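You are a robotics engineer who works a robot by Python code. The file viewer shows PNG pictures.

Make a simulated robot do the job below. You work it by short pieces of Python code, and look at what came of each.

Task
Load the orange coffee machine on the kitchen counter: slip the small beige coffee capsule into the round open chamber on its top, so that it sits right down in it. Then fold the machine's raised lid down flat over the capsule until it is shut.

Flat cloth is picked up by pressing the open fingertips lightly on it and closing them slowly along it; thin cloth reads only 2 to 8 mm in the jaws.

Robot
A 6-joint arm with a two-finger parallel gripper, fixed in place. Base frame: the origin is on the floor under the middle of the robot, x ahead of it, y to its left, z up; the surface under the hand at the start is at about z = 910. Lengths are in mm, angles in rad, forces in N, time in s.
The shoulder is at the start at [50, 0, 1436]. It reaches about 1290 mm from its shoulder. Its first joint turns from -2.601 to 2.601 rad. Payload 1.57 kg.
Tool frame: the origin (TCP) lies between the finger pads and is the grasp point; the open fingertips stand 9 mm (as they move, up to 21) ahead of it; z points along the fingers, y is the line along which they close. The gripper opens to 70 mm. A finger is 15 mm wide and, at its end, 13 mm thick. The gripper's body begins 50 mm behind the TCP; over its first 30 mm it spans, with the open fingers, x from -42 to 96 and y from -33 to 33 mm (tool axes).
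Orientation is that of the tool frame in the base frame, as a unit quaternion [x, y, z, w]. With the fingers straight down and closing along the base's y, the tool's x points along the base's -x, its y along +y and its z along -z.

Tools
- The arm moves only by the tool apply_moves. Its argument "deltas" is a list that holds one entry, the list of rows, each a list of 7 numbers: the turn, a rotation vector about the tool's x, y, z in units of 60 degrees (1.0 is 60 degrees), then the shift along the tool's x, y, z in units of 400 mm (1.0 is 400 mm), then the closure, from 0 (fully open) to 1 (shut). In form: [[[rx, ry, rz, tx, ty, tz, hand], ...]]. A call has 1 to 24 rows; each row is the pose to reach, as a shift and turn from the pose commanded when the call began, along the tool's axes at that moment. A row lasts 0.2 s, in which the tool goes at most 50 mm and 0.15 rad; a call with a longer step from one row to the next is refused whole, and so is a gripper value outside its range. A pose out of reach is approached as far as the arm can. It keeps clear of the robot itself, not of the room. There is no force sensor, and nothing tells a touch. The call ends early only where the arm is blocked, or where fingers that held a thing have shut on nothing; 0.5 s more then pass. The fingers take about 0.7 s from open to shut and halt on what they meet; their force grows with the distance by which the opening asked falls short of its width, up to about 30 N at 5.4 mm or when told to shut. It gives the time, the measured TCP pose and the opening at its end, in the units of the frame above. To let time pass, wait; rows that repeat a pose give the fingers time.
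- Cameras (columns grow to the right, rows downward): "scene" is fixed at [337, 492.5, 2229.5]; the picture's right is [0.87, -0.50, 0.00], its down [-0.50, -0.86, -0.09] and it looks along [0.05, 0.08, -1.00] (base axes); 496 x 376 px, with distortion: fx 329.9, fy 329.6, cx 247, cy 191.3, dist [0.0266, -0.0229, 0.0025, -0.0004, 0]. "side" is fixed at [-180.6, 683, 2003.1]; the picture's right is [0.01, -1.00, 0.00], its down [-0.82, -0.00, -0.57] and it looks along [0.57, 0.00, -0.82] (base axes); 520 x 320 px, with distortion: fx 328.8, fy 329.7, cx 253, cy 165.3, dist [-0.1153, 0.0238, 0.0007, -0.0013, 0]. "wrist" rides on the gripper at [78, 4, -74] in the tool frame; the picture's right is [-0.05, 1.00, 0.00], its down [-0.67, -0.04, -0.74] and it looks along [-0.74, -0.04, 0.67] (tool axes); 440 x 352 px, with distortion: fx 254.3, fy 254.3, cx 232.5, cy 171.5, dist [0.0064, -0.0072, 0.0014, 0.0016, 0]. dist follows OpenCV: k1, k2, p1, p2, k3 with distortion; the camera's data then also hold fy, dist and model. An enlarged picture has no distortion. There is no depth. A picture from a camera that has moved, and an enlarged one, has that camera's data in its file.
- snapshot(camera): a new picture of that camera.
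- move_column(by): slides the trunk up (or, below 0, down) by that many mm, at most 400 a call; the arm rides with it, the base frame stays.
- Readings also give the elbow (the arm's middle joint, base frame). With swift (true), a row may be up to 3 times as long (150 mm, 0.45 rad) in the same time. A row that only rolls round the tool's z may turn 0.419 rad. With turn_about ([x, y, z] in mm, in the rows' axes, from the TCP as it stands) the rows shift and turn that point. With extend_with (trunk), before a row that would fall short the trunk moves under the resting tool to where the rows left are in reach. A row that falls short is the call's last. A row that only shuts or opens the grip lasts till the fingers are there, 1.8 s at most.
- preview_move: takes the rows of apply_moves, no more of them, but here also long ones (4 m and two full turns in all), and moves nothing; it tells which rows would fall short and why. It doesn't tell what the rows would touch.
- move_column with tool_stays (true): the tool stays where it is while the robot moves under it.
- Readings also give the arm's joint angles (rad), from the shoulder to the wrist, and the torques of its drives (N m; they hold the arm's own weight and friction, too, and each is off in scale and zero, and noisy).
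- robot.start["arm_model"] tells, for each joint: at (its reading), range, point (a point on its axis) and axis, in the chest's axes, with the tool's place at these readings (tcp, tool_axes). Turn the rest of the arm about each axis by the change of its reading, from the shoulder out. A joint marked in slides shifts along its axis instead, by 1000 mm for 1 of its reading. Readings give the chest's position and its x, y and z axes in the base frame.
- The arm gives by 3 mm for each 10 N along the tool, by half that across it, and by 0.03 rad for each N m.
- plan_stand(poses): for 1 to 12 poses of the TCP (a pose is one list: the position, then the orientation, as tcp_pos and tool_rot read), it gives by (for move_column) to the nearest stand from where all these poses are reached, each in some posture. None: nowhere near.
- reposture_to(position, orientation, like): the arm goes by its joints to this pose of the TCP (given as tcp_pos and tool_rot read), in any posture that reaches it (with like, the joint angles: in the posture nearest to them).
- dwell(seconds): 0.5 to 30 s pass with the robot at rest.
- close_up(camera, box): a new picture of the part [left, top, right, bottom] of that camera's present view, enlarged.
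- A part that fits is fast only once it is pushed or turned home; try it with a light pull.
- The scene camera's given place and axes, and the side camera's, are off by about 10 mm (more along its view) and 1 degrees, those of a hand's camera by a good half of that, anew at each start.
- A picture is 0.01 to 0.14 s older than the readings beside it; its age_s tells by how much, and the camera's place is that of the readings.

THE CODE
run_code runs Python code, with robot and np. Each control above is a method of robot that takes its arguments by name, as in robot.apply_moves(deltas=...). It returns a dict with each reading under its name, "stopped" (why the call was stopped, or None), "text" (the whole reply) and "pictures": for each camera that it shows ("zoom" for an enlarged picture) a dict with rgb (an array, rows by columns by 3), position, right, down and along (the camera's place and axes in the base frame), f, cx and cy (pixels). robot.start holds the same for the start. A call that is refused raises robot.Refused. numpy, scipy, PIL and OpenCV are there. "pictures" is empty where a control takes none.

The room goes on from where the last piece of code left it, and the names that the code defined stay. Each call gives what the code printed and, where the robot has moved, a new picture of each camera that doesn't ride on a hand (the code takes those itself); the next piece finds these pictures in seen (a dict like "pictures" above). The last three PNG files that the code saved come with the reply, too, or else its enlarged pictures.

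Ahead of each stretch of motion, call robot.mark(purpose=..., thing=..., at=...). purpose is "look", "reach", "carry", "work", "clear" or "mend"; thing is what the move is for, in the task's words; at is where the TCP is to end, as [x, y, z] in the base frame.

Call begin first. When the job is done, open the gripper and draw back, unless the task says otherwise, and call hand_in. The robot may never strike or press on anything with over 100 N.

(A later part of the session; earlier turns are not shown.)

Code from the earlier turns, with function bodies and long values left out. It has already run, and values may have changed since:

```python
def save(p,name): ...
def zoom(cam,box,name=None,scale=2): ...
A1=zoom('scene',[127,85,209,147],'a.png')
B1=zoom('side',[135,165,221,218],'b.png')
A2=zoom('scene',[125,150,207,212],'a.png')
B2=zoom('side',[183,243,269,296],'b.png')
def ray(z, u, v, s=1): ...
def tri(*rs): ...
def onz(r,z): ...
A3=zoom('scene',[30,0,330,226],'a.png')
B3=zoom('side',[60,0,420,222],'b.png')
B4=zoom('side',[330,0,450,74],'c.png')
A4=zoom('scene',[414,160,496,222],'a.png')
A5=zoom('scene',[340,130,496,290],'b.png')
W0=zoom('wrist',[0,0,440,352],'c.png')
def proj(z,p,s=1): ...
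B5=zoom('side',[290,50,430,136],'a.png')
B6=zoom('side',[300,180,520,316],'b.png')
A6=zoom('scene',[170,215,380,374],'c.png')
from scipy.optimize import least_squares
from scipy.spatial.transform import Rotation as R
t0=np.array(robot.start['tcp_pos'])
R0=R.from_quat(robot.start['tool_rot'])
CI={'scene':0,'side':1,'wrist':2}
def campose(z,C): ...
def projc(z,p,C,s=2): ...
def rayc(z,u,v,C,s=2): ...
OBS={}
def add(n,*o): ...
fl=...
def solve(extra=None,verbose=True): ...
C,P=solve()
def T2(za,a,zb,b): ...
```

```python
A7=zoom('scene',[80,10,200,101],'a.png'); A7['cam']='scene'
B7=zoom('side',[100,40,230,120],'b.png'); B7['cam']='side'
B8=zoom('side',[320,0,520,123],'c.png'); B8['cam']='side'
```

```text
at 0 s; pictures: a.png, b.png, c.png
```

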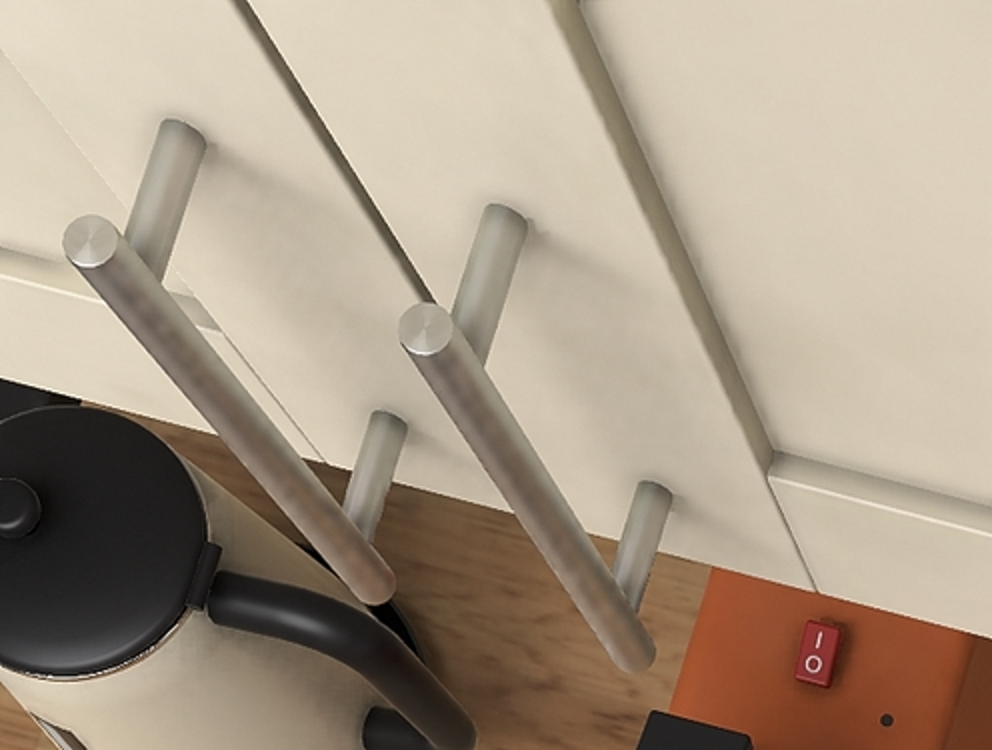

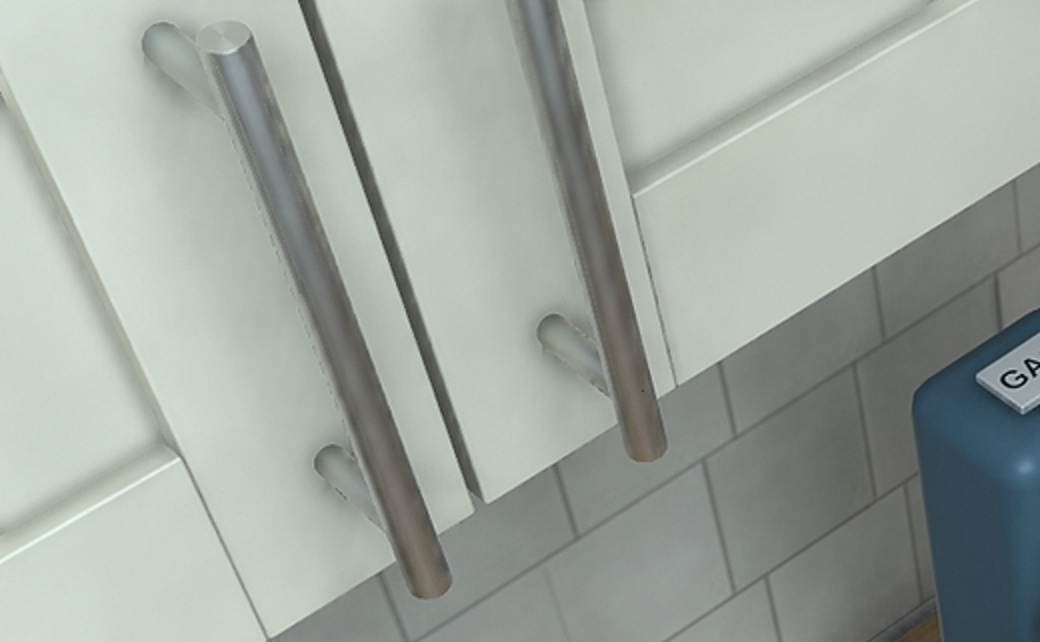

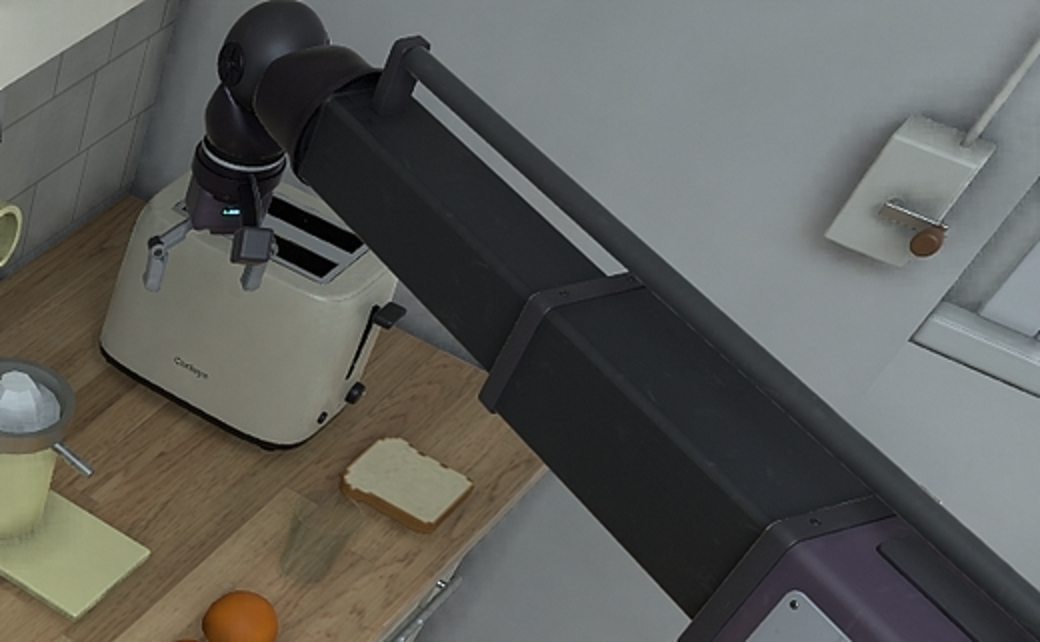

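```python
print('door bottom R',T2(A7,(817,592),B7,(677,385)))
print('door bottom L',T2(A7,(324,461),B7,(270,638)))
print('h1 top',T2(A7,(91,240),B7,(224,38)))
print('h1 bot',T2(A7,(375,583),B7,(431,584)))
print('bracket',T2(A5,(846,467),B8,(412,43)))
wc=t0+[0,0,186]
for z,pp in ((B8,[(283,0),(235,20),(325,25)]),(A4,[(860,203),(960,228),(636,370),(940,556)])):
    for p in pp:
        o,d=rayc(z,*p,C); print(np.linalg.norm(np.cross(wc-o,d)))
def dia(z,a,b,h): return np.linalg.norm(onz(rayc(z,*a,C),h)-onz(rayc(z,*b,C),h))
print('ring in/out',dia(A1,(380,547),(539,547),1140),dia(A1,(340,547),(581,547),1140))
print('cap top',dia(A2,(227,381),(309,381),942),dia(B2,(303,429),(404,429),942),'flange',dia(B2,(295,460),(434,460),914))
b=np.array([1,1,0])/2**.5; l=np.array([-1,1,0])/2**.5; ez=np.array([0,0,1.])
Rg=R.from_matrix(np.stack([-b,l,-ez],1))
q=Rg.as_quat().tolist()
print(robot.plan_stand(poses=[[99,821,950]+q,[270,895,1160]+q,[330,955,1260]+q])['text'])
def rows_from(p0,Rr,way):
    return [[*map(float,(Rr.inv()*Rw).as_rotvec()/(np.pi/3)),*map(float,Rr.inv().apply(np.array(pw)-p0)/400),float(h)] for pw,Rw,h in way]
print(robot.preview_move(deltas=[rows_from(t0,R0,[([600,350,1250],R0,0),([300,600,1200],Rg,0),([99,821,1050],Rg,0),([99,821,950],Rg,0),([270,895,1200],Rg,0)])])['text'])
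```

```text
door bottom R (array([ 376.23,  845.44, 1500.39]), [0.13473586380764746, 0.13473586380813568])
door bottom L (array([ 275.35,  944.95, 1500.94]), [0.5588540492969462, 0.55885404929665])
h1 top (array([ 273.17,  893.76, 1690.07]), [0.3662766974017701, 0.3662766974017175])
h1 bot (array([ 273.52,  893.96, 1524.1 ]), [0.3511592963373866, 0.35115929633724713])
bracket (array([ 766.02,  234.52, 1508.57]), [2.3997683173813957, 2.399768317381351])
33.662010751058396
36.35495508651288
36.88691616314518
35.34530624092459
34.65421904528101
36.33201783007896
38.14447511761503
ring in/out 44.13784277288835 66.90119842921207
cap top 26.459408399280132 27.61151329888038 flange 38.822133230336604
by: None
would fall short: row 2, 3, 4, 5 (row 2: the arm can't take that pose from this posture; short by 381.0 mm and 0.75 rad; the last pose is in reach with the trunk moved by -50.0 mm; with extend_with the robot looks for a place from which the rows are in reach)
at 0 s; pictures: scene, side
```

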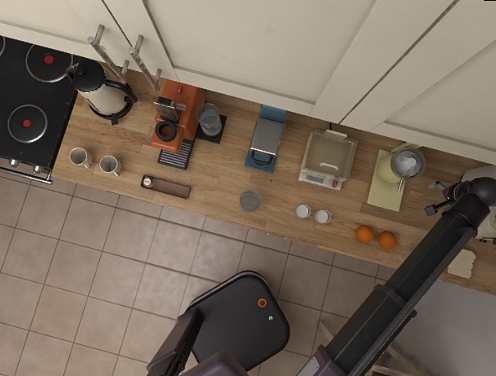

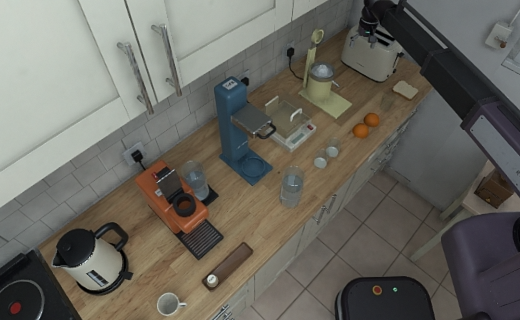

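```python
for dz in (-3,-10,-20,-30,-40,-50,-60,-80,-120,10,20,30,38):
    print(dz,robot.preview_move(deltas=[rows_from(t0,R0,[(t0+[0,0,dz],R0,0)])])['text'])
print(robot.preview_move(deltas=[rows_from(t0,R0,[(t0+[0,0,-15*i],R0,0) for i in range(1,20)])])['text'])
print(robot.preview_move(deltas=[rows_from(t0,R0,[([600,350,1249.5],R0,0),([350,530,1249.5],Rg,0),([99,821,1249.5],Rg,0),([270,895,1249.5],Rg,0)])])['text'])
print(robot.plan_stand(poses=[[99,821,950]+q])['text'])
print(robot.plan_stand(poses=[[99,821,950]+q,[99,821,1000]+q])['text'])
print(robot.plan_stand(poses=[[99,821,950]+q,[99,821,1030]+q])['text'])
print(robot.plan_stand(poses=[[99,821,950]+q,[99,821,1060]+q])['text'])
```

```text
-3 every row is in reach
-10 would fall short: row 1 (row 1: the arm can't take that pose from this posture; short by 10.0 mm and 0.0 rad; no clear posture reaches the last pose from here; with extend_with the robot looks for a place from which the rows are in reach)
-20 would fall short: row 1 (row 1: the arm can't take that pose from this posture; short by 20.0 mm and 0.0 rad; no clear posture reaches the last pose from here; with extend_with the robot looks for a place from which the rows are in reach)
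-30 would fall short: row 1 (row 1: the arm can't take that pose from this posture; short by 30.0 mm and 0.0 rad; no clear posture reaches the last pose from here; with extend_with the robot looks for a place from which the rows are in reach)
-40 would fall short: row 1 (row 1: the arm can't take that pose from this posture; short by 40.0 mm and 0.0 rad; no clear posture reaches the last pose from here; with extend_with the robot looks for a place from which the rows are in reach)
-50 would fall short: row 1 (row 1: the arm can't take that pose from this posture; short by 50.0 mm and 0.0 rad; the last pose is in reach with the trunk moved by -50.0 mm; with extend_with the robot looks for a place from which the rows are in reach)
-60 would fall short: row 1 (row 1: the arm can't take that pose from this posture; short by 60.0 mm and 0.0 rad; no clear posture reaches the last pose from here; with extend_with the robot looks for a place from which the rows are in reach)
-80 would fall short: row 1 (row 1: the arm can't take that pose from this posture; short by 80.0 mm and 0.0 rad; no clear posture reaches the last pose from here; with extend_with the robot looks for a place from which the rows are in reach)
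-120 would fall short: row 1 (row 1: the arm can't take that pose from this posture; short by 120.0 mm and 0.0 rad; no clear posture reaches the last pose from here; with extend_with the robot looks for a place from which the rows are in reach)
10 would fall short: row 1 (row 1: the arm can't take that pose from this posture; short by 10.0 mm and 0.0 rad; no clear posture reaches the last pose from here; with extend_with the robot looks for a place from which the rows are in reach)
20 would fall short: row 1 (row 1: the arm can't take that pose from this posture; short by 20.0 mm and 0.0 rad; no clear posture reaches the last pose from here; with extend_with the robot looks for a place from which the rows are in reach)
30 would fall short: row 1 (row 1: the arm can't take that pose from this posture; short by 30.0 mm and 0.0 rad; no clear posture reaches the last pose from here; with extend_with the robot looks for a place from which the rows are in reach)
38 would fall short: row 1 (row 1: the arm can't take that pose from this posture; short by 38.0 mm and 0.0 rad; no clear posture reaches the last pose from here; with extend_with the robot looks for a place from which the rows are in reach)
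would fall short: row 1, 2, 3, 4, 5, 6, 7, 8, 9, 10, 11, 12, 13, 14, 15, 16, 17, 18, 19 (row 1: the arm can't take that pose from this posture; short by 15.0 mm and 0.0 rad; no clear posture reaches the last pose from here; with extend_with the robot looks for a place from which the rows are in reach)
every row is in reach
by: -300.0
by: None
by: None
by: None
at 0 s; pictures: scene, side
```

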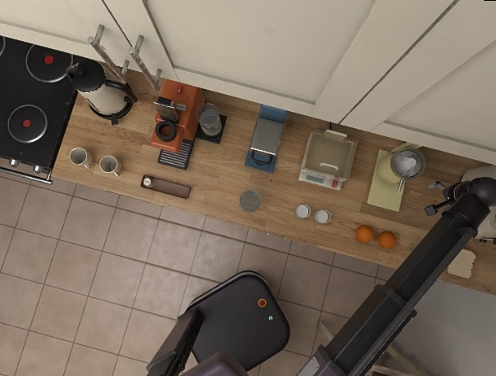

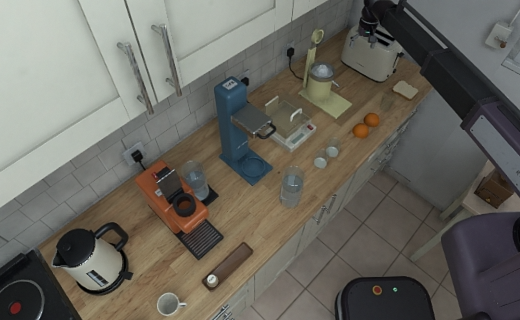

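```python
cmd={'p':t0.copy(),'R':R.from_quat([0,1,0,0]),'h':0.0}
def show(r):
    print({k:r.get(k) for k in ('stopped','time','tcp_pos','tool_rot','grip_width','joint angles','joint torques','chest position')})
def go(way,preview=False):
    rows=rows_from(cmd['p'],cmd['R'],way)
    if preview: return robot.preview_move(deltas=[rows])['text']
    r=robot.apply_moves(deltas=[rows]); show(r)
    cmd['p'],cmd['R'],cmd['h']=np.array(way[-1][0],float),way[-1][1],way[-1][2]
    return r
def col(by):
    r=robot.move_column(by=float(by)); show(r); cmd['p']=cmd['p']+[0,0,by]; return r
def ease(n,k):
    w=np.array([min(1,(i+1)/(k+1),(n-i)/(k+1)) for i in range(n)]); return np.cumsum(w)/w.sum()
def line(p1,R1,h1,n,k):
    p0,Ra,h0=cmd['p'],cmd['R'],cmd['h']; rv=(Ra.inv()*R1).as_rotvec()
    return [(p0+(np.array(p1)-p0)*s,Ra*R.from_rotvec(rv*s),h0+(h1-h0)*s) for s in ease(n,k)]
tgt=[99,821.5,1249.5]
way=line(tgt,Rg,0.25,24,4)
pv=go(way,True); print(pv)
if pv.startswith('every'):
    robot.mark(purpose='reach',thing='coffee capsule',at=[99,821.5,952])
    r1=go(way)
    W1=zoom('wrist',[0,0,440,352],'a.png'); W1['cam']='wrist'
```

```text
every row is in reach
{'stopped': None, 'time': 5.3, 'tcp_pos': [97.9, 820.9, 1248.7], 'tool_rot': [-0.38, 0.925, -0.001, 0.002], 'grip_width': 53.0, 'joint angles': [-1.513, 0.0, 0.159, 0.185, -0.002, -1.571, 0.733], 'joint torques': [0.47, -0.02, -0.23, -0.24, 0.1, 0.05, -0.04], 'chest position': [-0.1, 0.0, 1436.2]}
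at 5 s; pictures: scene, side, a.png
```

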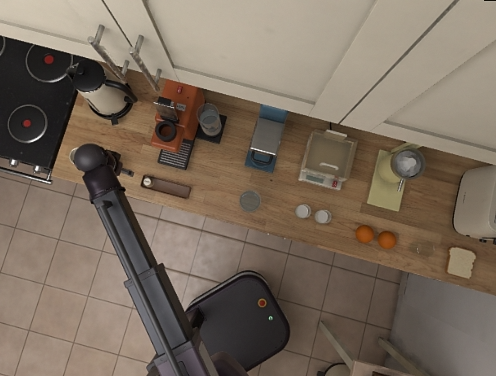

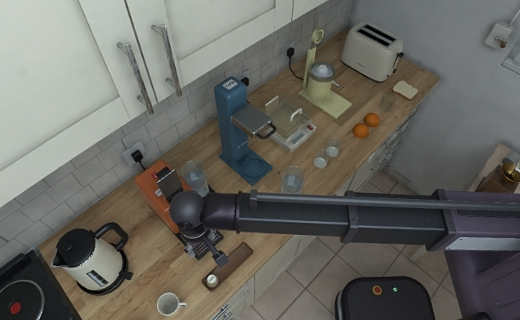

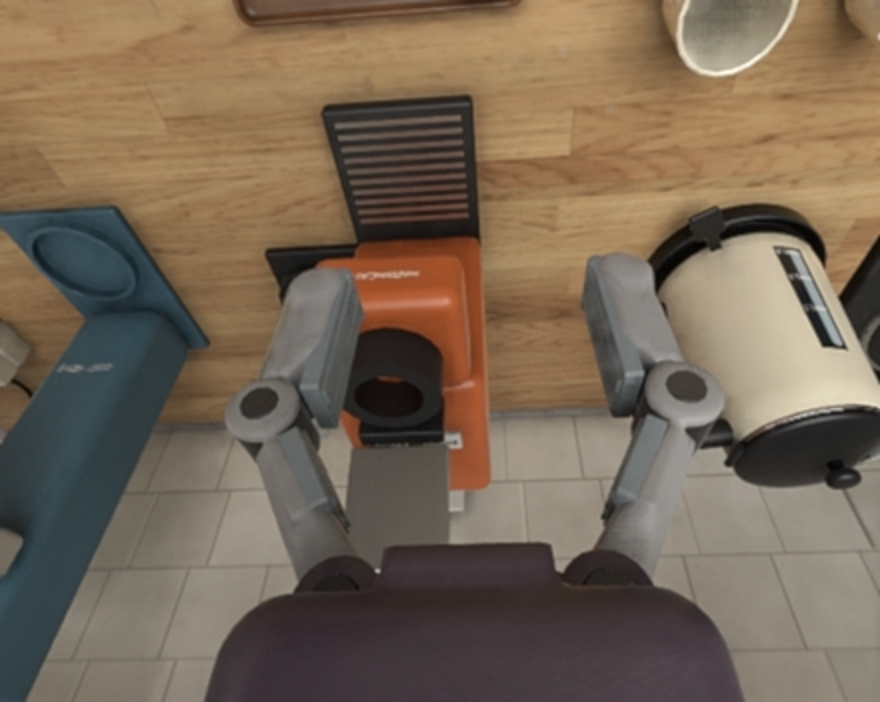

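```python
def Z(cam,box,name):
    z=zoom(cam,box,name); z['cam']=cam; return z
W1a=Z('wrist',[140,140,265,240],'a.png')
A8=Z('scene',[70,135,152,197],'b.png')
B9=Z('side',[165,225,251,278],'c.png')
t1=np.array(r1['tcp_pos']);R1=R.from_quat(r1['tool_rot'])
print(projc(W1a,P['ring'],C),projc(W1a,P['lidbaseR'],C),projc(W1,P['stripe'],C))
def intool(z,u,v,t,Rr,x=8):
    o,d=rayc(z,u,v,C); o=Rr.inv().apply(o-t); d=Rr.inv().apply(d); return o+d*(x-o[0])/d[0]
for p in ((751,418),(198,438),(607,583),(338,590),(662,272),(283,291)): print(intool(W0,*p,t0,R0))
for p in ((686,385),(259,402),(615,255),(320,269)): print(intool(W1,*p,t1,R1))
```

```text
[309.27 398.51] [183.43 578.96] [447.84 110.45]
[  8.    43.87 -28.63]
[  8.   -43.74 -29.19]
[  8.    17.59 -52.17]
[  8.   -16.76 -52.48]
[ 8.   38.98  6.05]
[  8.   -38.28   5.31]
[  8.    36.43 -24.5 ]
[  8.   -33.35 -24.66]
[ 8.   31.68  8.77]
[  8.   -29.53   8.88]
at 5 s; pictures: a.png, b.png, c.png
```

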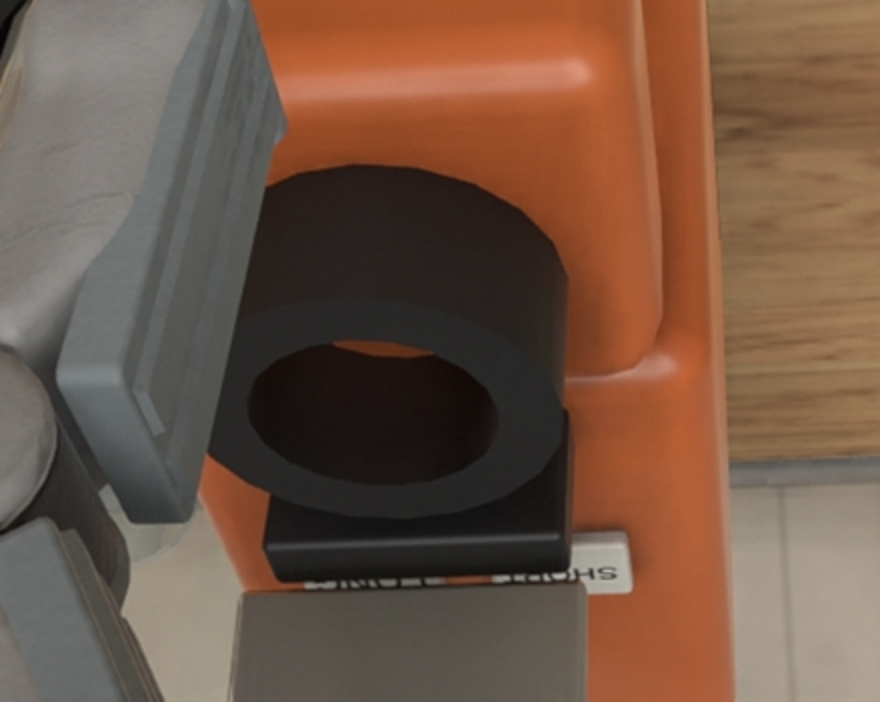

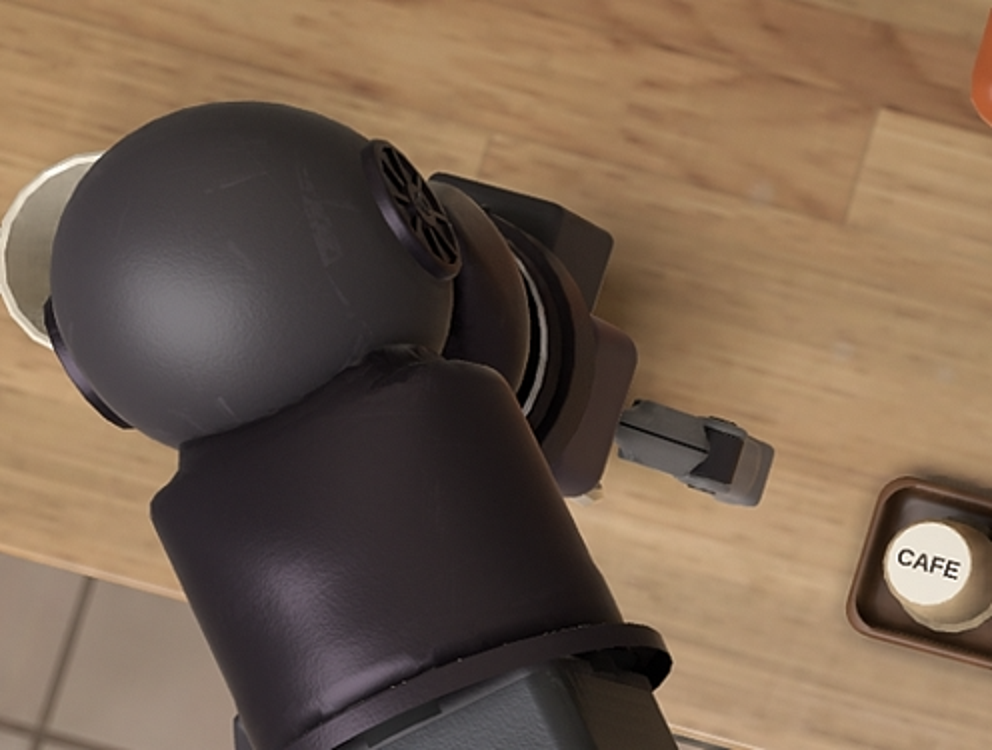

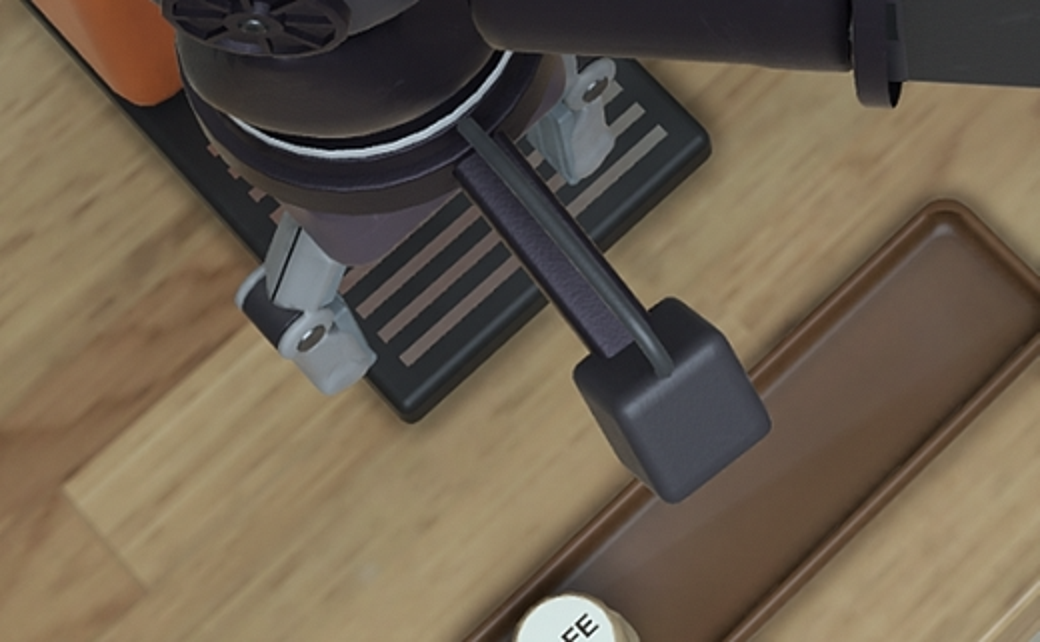

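```python
def camT(z): return np.array(z['position']),np.stack([z['right'],z['down'],z['along']],1)
np.set_printoptions(precision=4)
for z,t,Rr in ((W0,t0,R0),(W1,t1,R1),(W1a,t1,R1)):
    o,M=camT(z); print(Rr.inv().apply(o-t)); print(Rr.inv().as_matrix()@M)
s=robot.snapshot(camera='wrist'); print({k:v for k,v in s.items() if k!='pictures'})
np.set_printoptions(precision=2)
W1b=Z('wrist',[145,0,305,128],'a.png')
B10=Z('side',[150,180,245,238],'b.png')
```

```text
[ 79.5      3.8468 -73.3925]
[[-0.0531 -0.6665 -0.7436]
 [ 0.9986 -0.0324 -0.0422]
 [ 0.0041 -0.7448  0.6673]]
[ 77.876    4.8099 -74.7459]
[[-0.0525 -0.6676 -0.7428]
 [ 0.9987 -0.0362 -0.038 ]
 [-0.0014 -0.7436  0.6685]]
[ 77.876    4.8099 -74.7459]
[[-0.0525 -0.6676 -0.7428]
 [ 0.9987 -0.0362 -0.038 ]
 [-0.0014 -0.7436  0.6685]]
{'stopped': None, 'text': 'taken', 'taken': ''}
at 5 s; pictures: a.png, b.png
```

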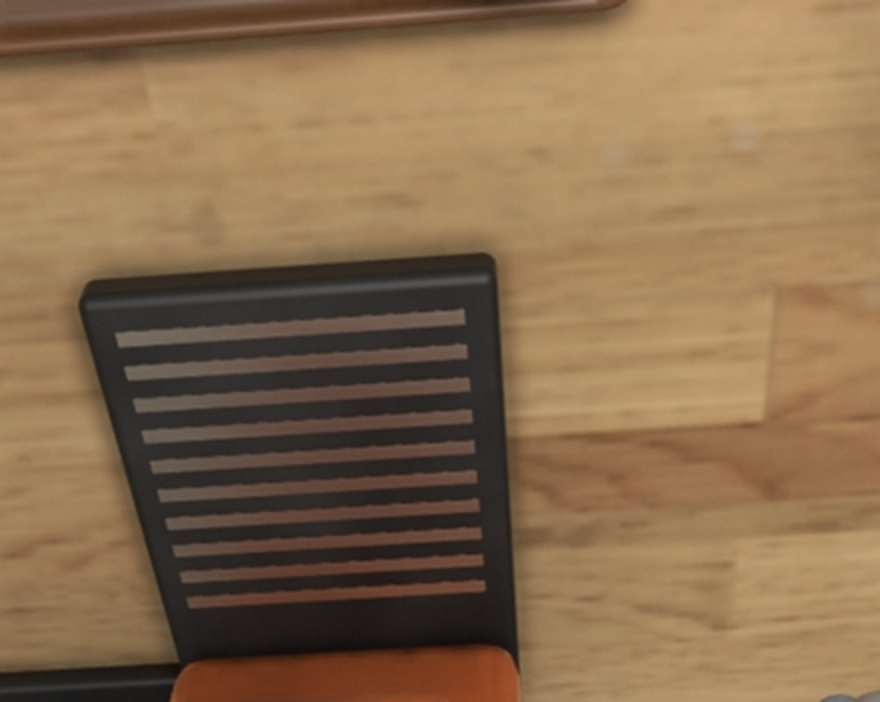

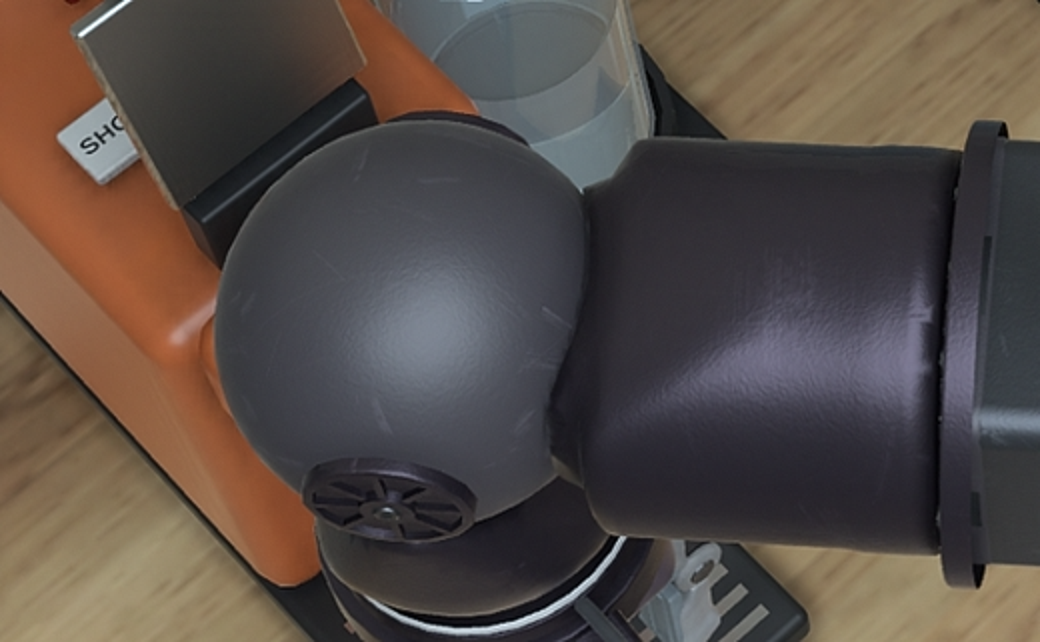

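```python
add('ring',(W1a,373,415,2.5))
add('stripe',(W1b,465,316,1.5),(B9,403,361,1.5))
add('stripeR',(W1b,116,341,1.5),(B9,664,129,1.5),(A2,713,200,1.5))
add('wood2',(W1b,765,422,3),(B9,63,487,3),(A8,879,110,3))
add('pinL1',(B9,312,337,1.5),(W1,686,385,1.5))
add('pinR1',(B9,594,90,1.5),(W1,259,402,1.5))
add('lidbaseR',(W1a,243,595,4))
add('lidbaseL',(W1a,585,584,4),(A1,385,361,3),(B1,376,405,3))
wc0=np.array([890.3,270.8,1436.2]); wc1=np.array([98.4,821.2,1436.2])
sil=[(A4,wc0,[(860,203),(960,228),(636,370),(940,556)]),(A8,wc1,[(250,101),(51,280),(110,152),(350,131),(160,443),(453,310)]),(B10,wc1,[(215,320),(400,122),(270,187),(540,160),(265,452),(520,501)])]
def extra(P,C):
    r=[];ds=[]
    for z,c,pp in sil:
        for p in pp:
            o,d=rayc(z,*p,C); ds.append(np.linalg.norm(np.cross(c-o,d)))
    extra.ds=np.array(ds)
    r+=list((np.array(ds)-np.mean(ds))/1.0)
    a,b_=[R1.inv().apply(P[n]-np.array([98.4,821.2,1249.2])) for n in ('pinL1','pinR1')]
    r+=[(a[0]-b_[0])/.5,(a[1]+b_[1])/2,(a[2]-b_[2])/.5,(a[0]-8)/1.5,(P['wood2'][2]-P['wood'][2])/1,(P['stripe'][2]-P['stripeR'][2])/.3]
    return r
C,P=solve(extra); extra(P,C); print(extra.ds)
```

```text
17.876073109418073
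[[  6.62  -7.73  -8.21   4.37   5.28   0.7 ]
 [ -5.07  -0.16 -20.3   -9.83  -4.53   7.44]
 [  0.26  -0.91   0.15 -10.07  -2.48  12.31]]
ring [ 267.82  905.12 1138.43] [0.94 1.07 1.46] [[0.6, 0.9], [-1.0, 0.3], [-0.1, 0.3]]
lidL [ 286.63  970.67 1224.89] [0.88 1.08 1.84] [[-0.0, -0.1], [0.1, 0.0]]
lidR [ 333.66  923.78 1223.96] [1.07 1.53 2.05] [[0.7, 4.0], [-3.4, -0.8]]
lidbaseR [ 323.38  913.58 1147.43] [0.95 1.08 1.6 ] [[-0.4, -0.2], [-0.1, -0.2], [-0.7, -0.6]]
redI [ 383.23 1020.63 1120.16] [1.17 1.51 2.32] [[-0.5, -1.5], [1.4, 0.5]]
captop [ 93.   831.76 941.12] [1.3  1.46 2.23] [[0.0, 0.2], [-0.1, -0.0]]
stripe [175.98 886.   929.14] [1.26 1.51 1.61] [[0.3, -0.3], [-0.9, -1.1], [0.2, 0.4], [1.0, 1.3]]
f1 [ 495.05 -245.41   -0.23] [3.4  5.17 2.  ] [[-0.6, 1.1], [-0.6, -1.0]]
f2 [706.6  -33.96  -0.02] [3.45 4.74 1.97] [[-0.0, 0.1], [-0.0, -0.1]]
f3 [496.28 177.01   0.15] [3.46 4.52 1.98] [[0.5, 0.4], [-0.7, 0.3]]
f4 [283.61 389.49   0.06] [3.47 4.3  1.97] [[0.1, -0.1], [-0.0, 0.2]]
f5 [ 917.88 -244.52    0.02] [3.57 5.16 1.98] [[-0.0, -0.5], [0.6, 0.2]]
led [202.91 -46.38 268.98] [2.81 4.42 8.76] [[-0.0, -0.3], [0.3, 0.1]]
s1 [192.46 191.81 263.87] [2.88 3.85 8.75] [[-0.0, -0.2], [0.2, 0.0]]
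s2 [227.01 157.77 266.59] [2.91 3.92 8.75] [[0.0, 0.3], [-0.3, -0.1]]
s3 [239.14 112.4  264.64] [2.92 4.04 8.82] [[-0.1, -0.5], [0.5, 0.1]]
s4 [ 228.48 -152.91  265.02] [2.82 4.76 8.84] [[-0.0, -0.0], [0.0, 0.0]]
s5 [ 191.81 -188.09  267.67] [2.76 4.85 8.84] [[0.0, 0.3], [-0.3, -0.1]]
s6 [ 149.   -198.83  266.  ] [2.71 4.87 8.83] [[0.0, 0.2], [-0.2, -0.0]]
o1 [737.45 223.01 915.16] [3.07 2.31 5.45] [[0.0, 0.3], [-0.4, -0.1]]
o2 [800.32 160.29 917.25] [3.09 2.28 4.46] [[0.1, 0.6], [-0.4, -0.1]]
jtop [ 968.03  387.79 1078.53] [1.86 1.1  1.98] [[-0.3, -0.1], [0.5, 0.7], [0.3, 0.8]]
spout [ 897.31  316.74 1024.99] [2.05 1.26 2.76] [[0.0, -0.3], [0.2, 0.0], [-0.1, -0.2]]
jb1 [810.22 321.87 917.68] [3.15 1.97 4.45] [[0.1, 0.5], [-0.4, -0.1]]
jb2 [902.76 231.83 914.53] [3.47 2.22 4.58] [[0.1, 0.9], [-0.6, -0.2]]
sw [724.49 449.24 949.54] [2.25 1.5  3.28] [[-0.1, -0.3], [0.2, 0.1]]
wood [767.02 306.56 910.54] [2.59 2.28 2.61] [[-0.2, 1.6], [-0.9, -0.7]]
brand [1137.53  156.38  956.73] [10.17  3.66  9.18] [[0.6, 0.3], [0.5, 0.2]]
lever [1079.02   -2.72 1071.27] [7.59 5.98 6.56] [[0.1, -0.4], [0.1, -0.5]]
breadc [ 999.17 -126.34  916.12] [5.36 4.4  6.75] [[0.1, 1.6], [-1.2, -0.3]]
tipL [ 886.03  312.56 1240.9 ] [1.87 1.08 1.71] [[1.3, 3.6], [-0.4, 1.9], [-0.6, 4.0]]
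tipR [ 885.72  230.24 1241.08] [2.36 1.43 1.78] [[0.6, 1.0], [2.3, 2.5]]
pinL [ 882.67  316.78 1277.68] [0.86 0.55 1.2 ] [[-0.0, -0.2], [0.7, -0.6], [0.5, -0.4]]
pinR [ 882.61  224.97 1277.55] [0.9  0.64 1.23] [[0.5, 0.1]]
stripeR [247.12 814.77 929.14] [1.23 1.43 1.6 ] [[0.2, -0.2], [0.5, -0.3], [-0.3, -0.3]]
wood2 [145.72 984.55 910.58] [1.47 1.94 2.53] [[-0.5, -1.0], [-0.0, -0.3], [-0.5, -1.0]]
pinL1 [  65.59  842.73 1271.69] [0.61 0.67 1.28] [[-0.2, -0.2], [-0.2, -0.5]]
pinR1 [ 117.57  790.14 1271.7 ] [0.69 0.62 1.29] [[-0.5, 0.3], [-0.7, 0.3]]
lidbaseL [ 275.95  960.01 1148.46] [1.13 1.31 1.74] [[-4.2, -0.3], [-1.4, -3.0], [0.5, 1.7]]
[36.94 36.03 36.66 37.   37.43 37.24 37.08 36.68 36.71 36.74 37.44 36.53 37.3  35.43 36.49 37.07]
at 5 s; pictures: none, as the robot has not moved
```

```python
robot.mark(purpose='reach',thing='coffee capsule',at=[93,832,952])
r2=col(-255)
W2=Z('wrist',[0,0,440,352],'a.png')
W2a=Z('wrist',[185,10,335,130],'b.png')
B11=Z('side',[165,245,251,298],'c.png')
print(projc(W2a,P['captop'],C))
```

```text
{'stopped': None, 'time': 8.7, 'tcp_pos': [98.0, 820.5, 995.3], 'tool_rot': [-0.384, 0.923, 0.0, 0.001], 'grip_width': 53.0, 'joint angles': [-1.513, 0.0, 0.159, 0.185, -0.002, -1.571, 0.724], 'joint torques': [-0.36, -0.02, 0.25, -0.2, -0.05, -0.02, 0.03], 'chest position': [0.1, 0.5, 1181.8]}
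[380.97 522.38]
at 9 s; pictures: scene, side, a.png, b.png, c.png
```

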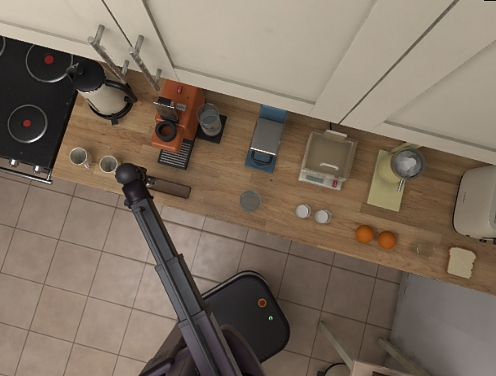

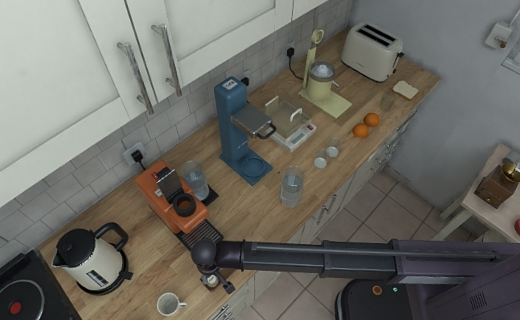

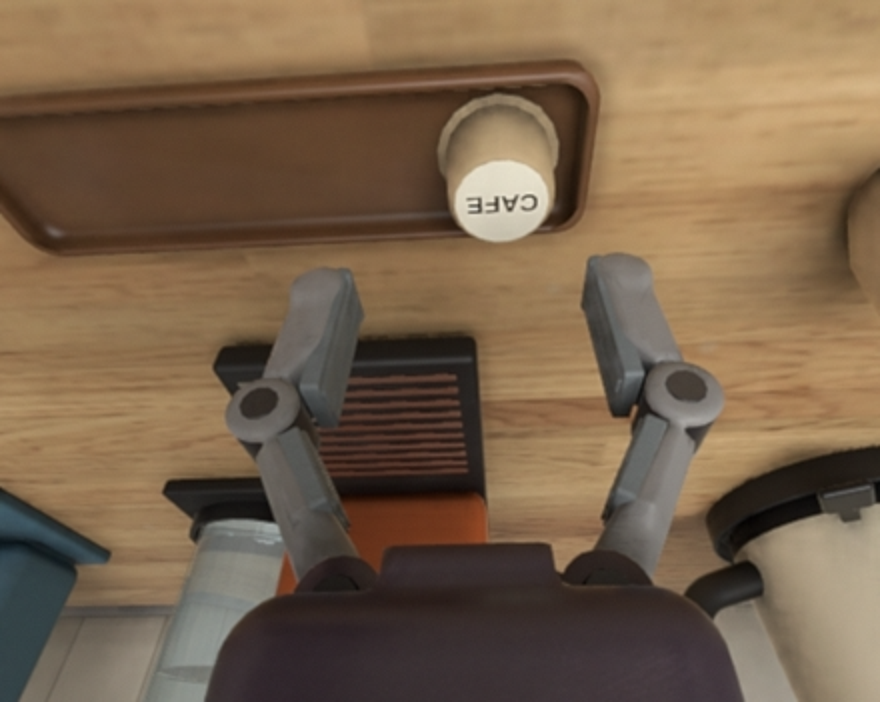

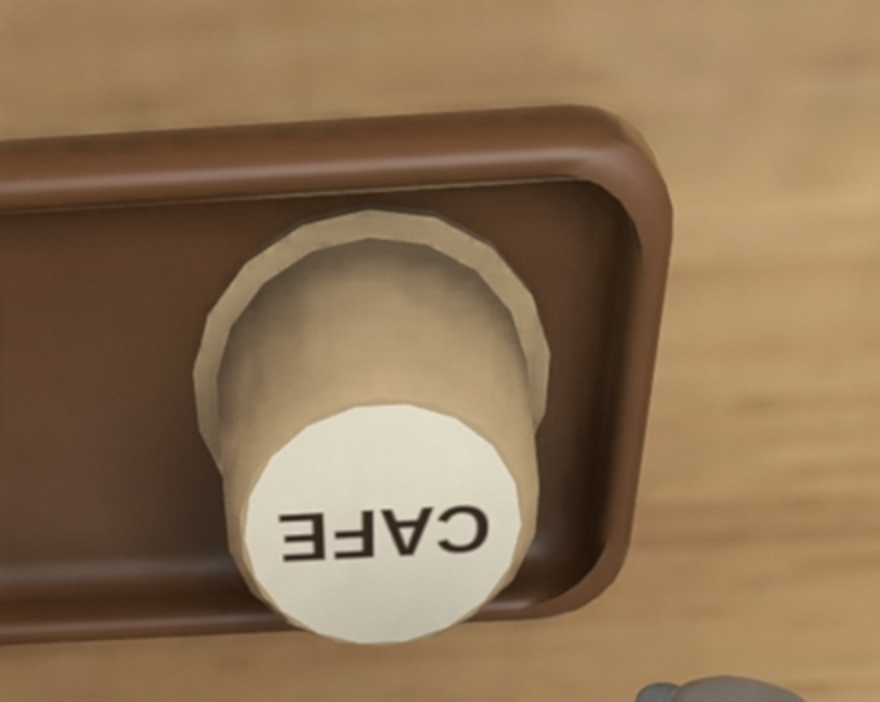

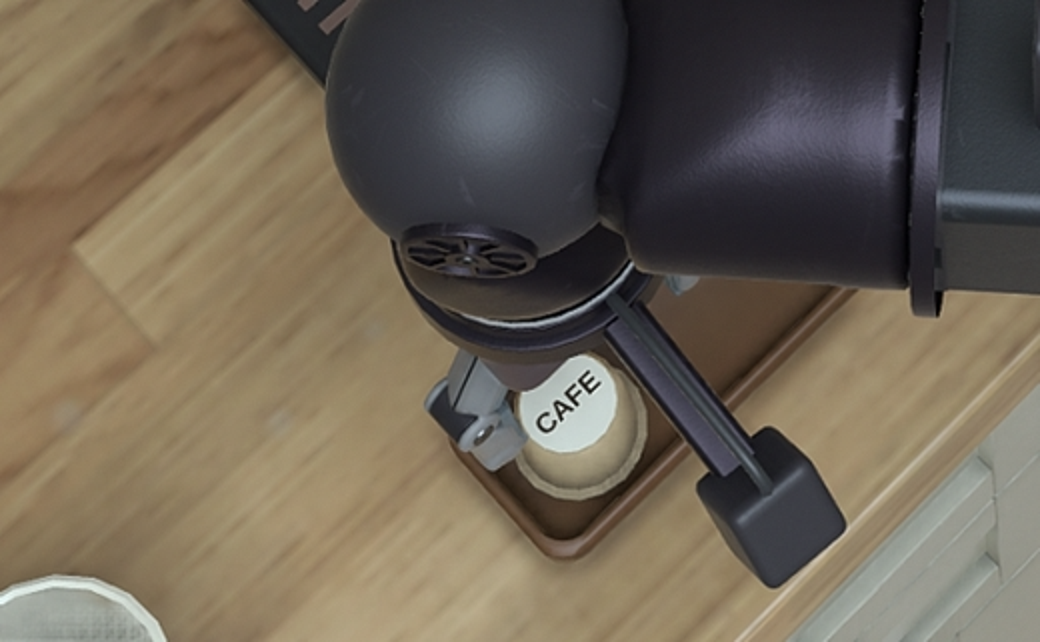

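```python
add('captop',(W2a,384,532,3))
add('stripe',(W2,456,376,1.5))
C,P=solve(extra,False)
print(C); print(P['captop'],P['ring'],projc(W2a,P['captop'],C))
def fitcircle(obs,c0,r0):
    def f(x): return [np.linalg.norm(onz(rayc(z,u,v,C),x[2])[:2]-x[:2])-x[3] for z,pp in obs for u,v in pp]
    s=least_squares(f,[*c0,r0]); return s.x,np.abs(s.fun).max()
def fitaxis(obs,c,z0,r0):
    def f(x): return [np.linalg.norm(onz(rayc(z,u,v,C),x[0])[:2]-c[:2])-x[1] for z,pp in obs for u,v in pp]
    s=least_squares(f,[z0,r0]); return s.x,np.abs(s.fun).max()
print('flange',fitaxis([(W2a,[(193,375),(207,315),(245,263),(301,226),(368,209),(435,218),(494,249),(535,296),(551,355),(545,410)])],P['captop'],914,19))
print('top',fitaxis([(W2a,[(245,540),(522,525),(385,404),(385,645),(285,441),(470,430)])],P['captop'],941,13))
print('ring top',fitcircle([(W1a,[(248,408),(499,418),(370,339),(375,484)]),(A1,[(380,547),(539,547),(460,470),(460,625)]),(B1,[(509,455),(686,450),(597,375),(597,532)])],P['ring'],22))
print('ring outer base',fitaxis([(W1a,[(365,164),(480,186),(553,240),(290,176)]),(B1,[(610,622),(700,588),(746,500),(530,600)]),(A1,[(480,690),(570,650),(600,575)])],P['ring'],1118,33))
print('floor',fitaxis([(W1a,[(385,356),(345,348)]),(B1,[(620,429),(560,455),(532,500),(675,447)]),(A1,[(485,501),(408,570),(430,525)])],P['ring'],1118,22))
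```

```text
[[  6.76  -6.9   -8.25   0.01   0.01   0.  ]
 [ -4.62   0.31 -20.2   -0.01  -0.01   0.01]
 [  0.21  -1.01   0.23  -0.01  -0.     0.01]]
[ 93.13 832.14 942.3 ] [ 267.95  905.38 1138.58] [383.36 531.39]
flange (array([915.86,  19.47]), np.float64(0.1893362950739501))
top (array([942.59,  13.43]), np.float64(0.3164259544633996))
ring top (array([ 267.8 ,  905.38, 1138.78,   22.4 ]), np.float64(0.502368012491587))
ring outer base (array([1107.96,   33.  ]), np.float64(0.940805815707904))
floor (array([1108.69,   22.53]), np.float64(0.6121961084799175))
at 9 s; pictures: none, as the robot has not moved
```

```python
robot.mark(purpose='reach',thing='coffee capsule',at=[93.1,832.1,953.5])
r3=go(line([93.2,832.4,cmd['p'][2]],Rg,0.25,2,0))
r4=col(-41.5)
W3=Z('wrist',[110,70,360,270],'a.png')
print(projc(W3,P['captop'],C))
```

```text
{'stopped': None, 'time': 9.4, 'tcp_pos': [92.2, 831.0, 995.0], 'tool_rot': [-0.384, 0.923, -0.001, 0.001], 'grip_width': 53.0, 'joint angles': [-1.52, 0.0, 0.164, 0.19, -0.003, -1.571, 0.733], 'joint torques': [-0.07, -0.02, -0.31, -0.32, 0.03, 0.03, 0.02], 'chest position': [-0.0, 0.6, 1181.8]}
{'stopped': None, 'time': 10.5, 'tcp_pos': [92.1, 830.9, 952.2], 'tool_rot': [-0.384, 0.923, 0.0, 0.001], 'grip_width': 53.0, 'joint angles': [-1.52, 0.0, 0.164, 0.188, -0.002, -1.571, 0.733], 'joint torques': [0.31, -0.03, -0.18, -0.18, 0.0, -0.02, -0.01], 'chest position': [-0.3, -0.6, 1138.2]}
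[424.   271.52]
at 11 s; pictures: scene, side, a.png
```

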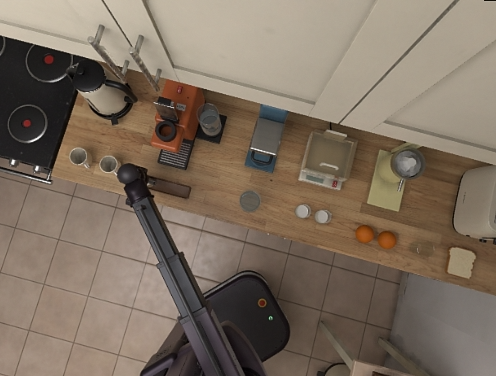

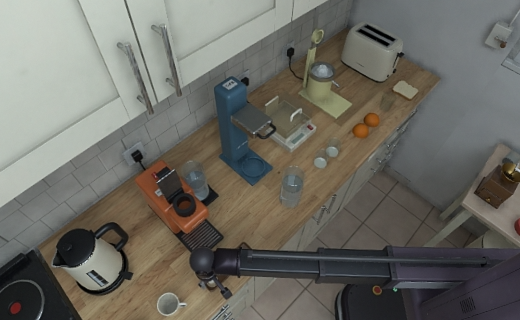

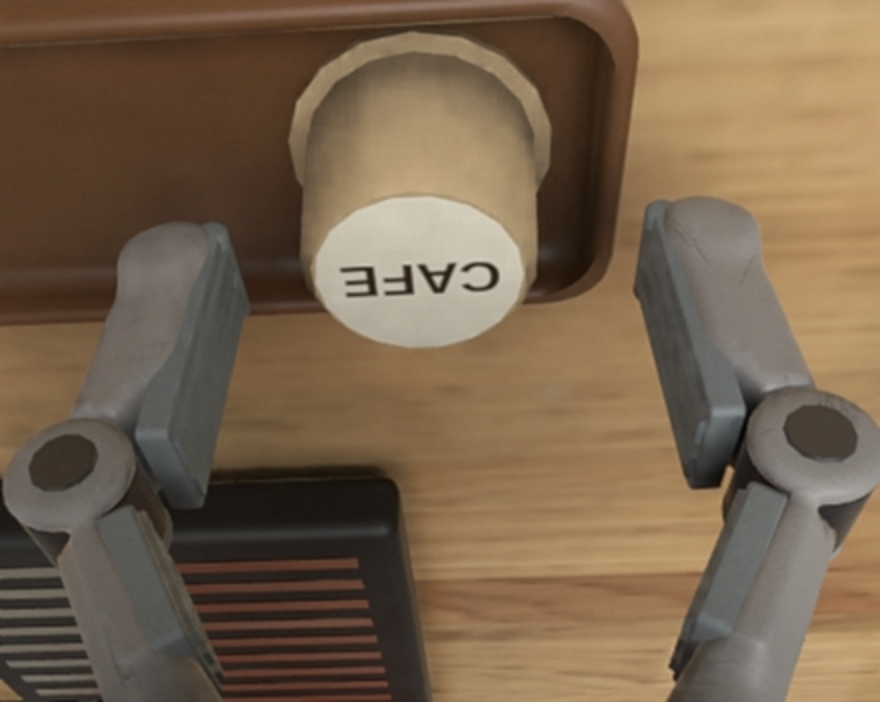

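```python
t4=np.array(r4['tcp_pos']);R4=R.from_quat(r4['tool_rot'])
o,M=camT(W3); print(R4.inv().apply(o-t4))
print('cap in tool',R4.inv().apply(onz(rayc(W3,420,278,C),942.4)-t4), R4.inv().apply(P['captop']-t4))
for p,x in (((821,432),8),((63,463),8),((224,228),6.5),((648,204),6.5),((249,305),-6.5),((634,288),-6.5)): print(p,intool(W3,*p,t4,R4,x))
```

```text
[ 76.28   5.48 -74.35]
cap in tool [-2.6  -0.43  9.81] [-1.59  0.15  9.91]
(821, 432) [  8.    37.66 -24.51]
(63, 463) [  8.   -33.9  -24.47]
(224, 228) [  6.5  -23.91  10.84]
(648, 204) [ 6.5  27.8  11.15]
(249, 305) [ -6.5  -23.6   10.33]
(634, 288) [-6.5  27.32 10.  ]
at 11 s; pictures: none, as the robot has not moved
```

```python
robot.mark(purpose='reach',thing='coffee capsule',at=[93.1,832.1,953])
r5=go([(cmd['p'],Rg,h) for h in (0.42,0.54,0.635)])
W4=Z('wrist',[110,70,360,270],'a.png')
```

```text
{'stopped': None, 'time': 12.5, 'tcp_pos': [93.4, 832.7, 953.0], 'tool_rot': [-0.384, 0.923, 0.001, 0.001], 'grip_width': 31.6, 'joint angles': [-1.52, 0.0, 0.164, 0.188, -0.002, -1.571, 0.731], 'joint torques': [0.45, -0.01, -0.24, -0.24, -0.24, -0.23, 0.01], 'chest position': [-0.6, -0.5, 1139.2]}
at 13 s; pictures: scene, side, a.png
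```

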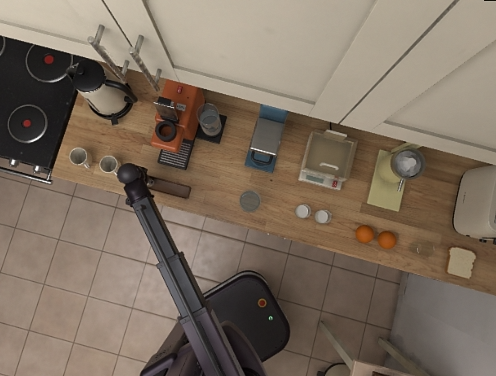

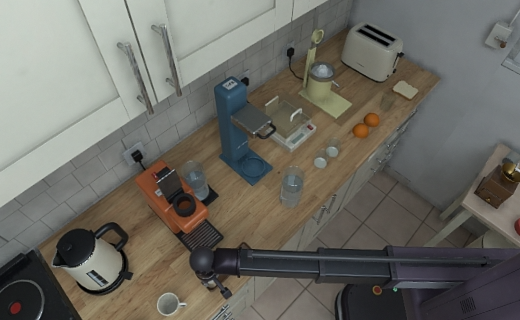

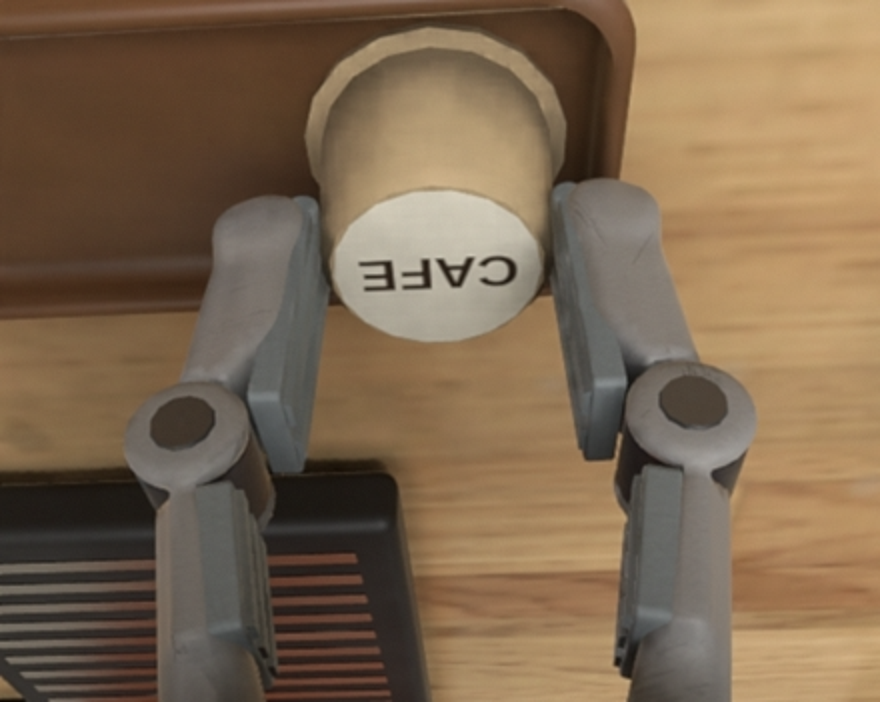

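```python
robot.mark(purpose='carry',thing='coffee capsule',at=[267.9,905.4,1161])
r6=col(240)
W5=Z('wrist',[110,70,360,270],'a.png')
W5f=Z('wrist',[0,0,440,352],None)
if r6['grip_width']>28:
    r7=go(line([268.1,905.6,cmd['p'][2]],Rg,cmd['h'],8,3))
    W6=Z('wrist',[140,50,340,210],'b.png')
    B12=Z('side',[140,170,226,223],'c.png')
```

```text
{'stopped': None, 'time': 15.6, 'tcp_pos': [92.9, 831.4, 1193.9], 'tool_rot': [-0.384, 0.923, 0.0, 0.001], 'grip_width': 31.6, 'joint angles': [-1.52, 0.0, 0.164, 0.188, -0.002, -1.571, 0.731], 'joint torques': [-0.03, 0.0, 0.2, -0.23, 0.0, 0.01, -0.01], 'chest position': [0.5, 1.3, 1380.1]}
{'stopped': None, 'time': 17.5, 'tcp_pos': [267.5, 904.6, 1193.2], 'tool_rot': [-0.384, 0.923, -0.001, 0.001], 'grip_width': 31.6, 'joint angles': [-1.335, 0.0, 0.213, 0.237, -0.003, -1.571, 0.546], 'joint torques': [0.64, -0.01, 0.08, -0.32, -0.09, 0.07, -0.04], 'chest position': [0.5, 1.4, 1379.6]}
at 18 s; pictures: scene, side, a.png, b.png, c.png
```

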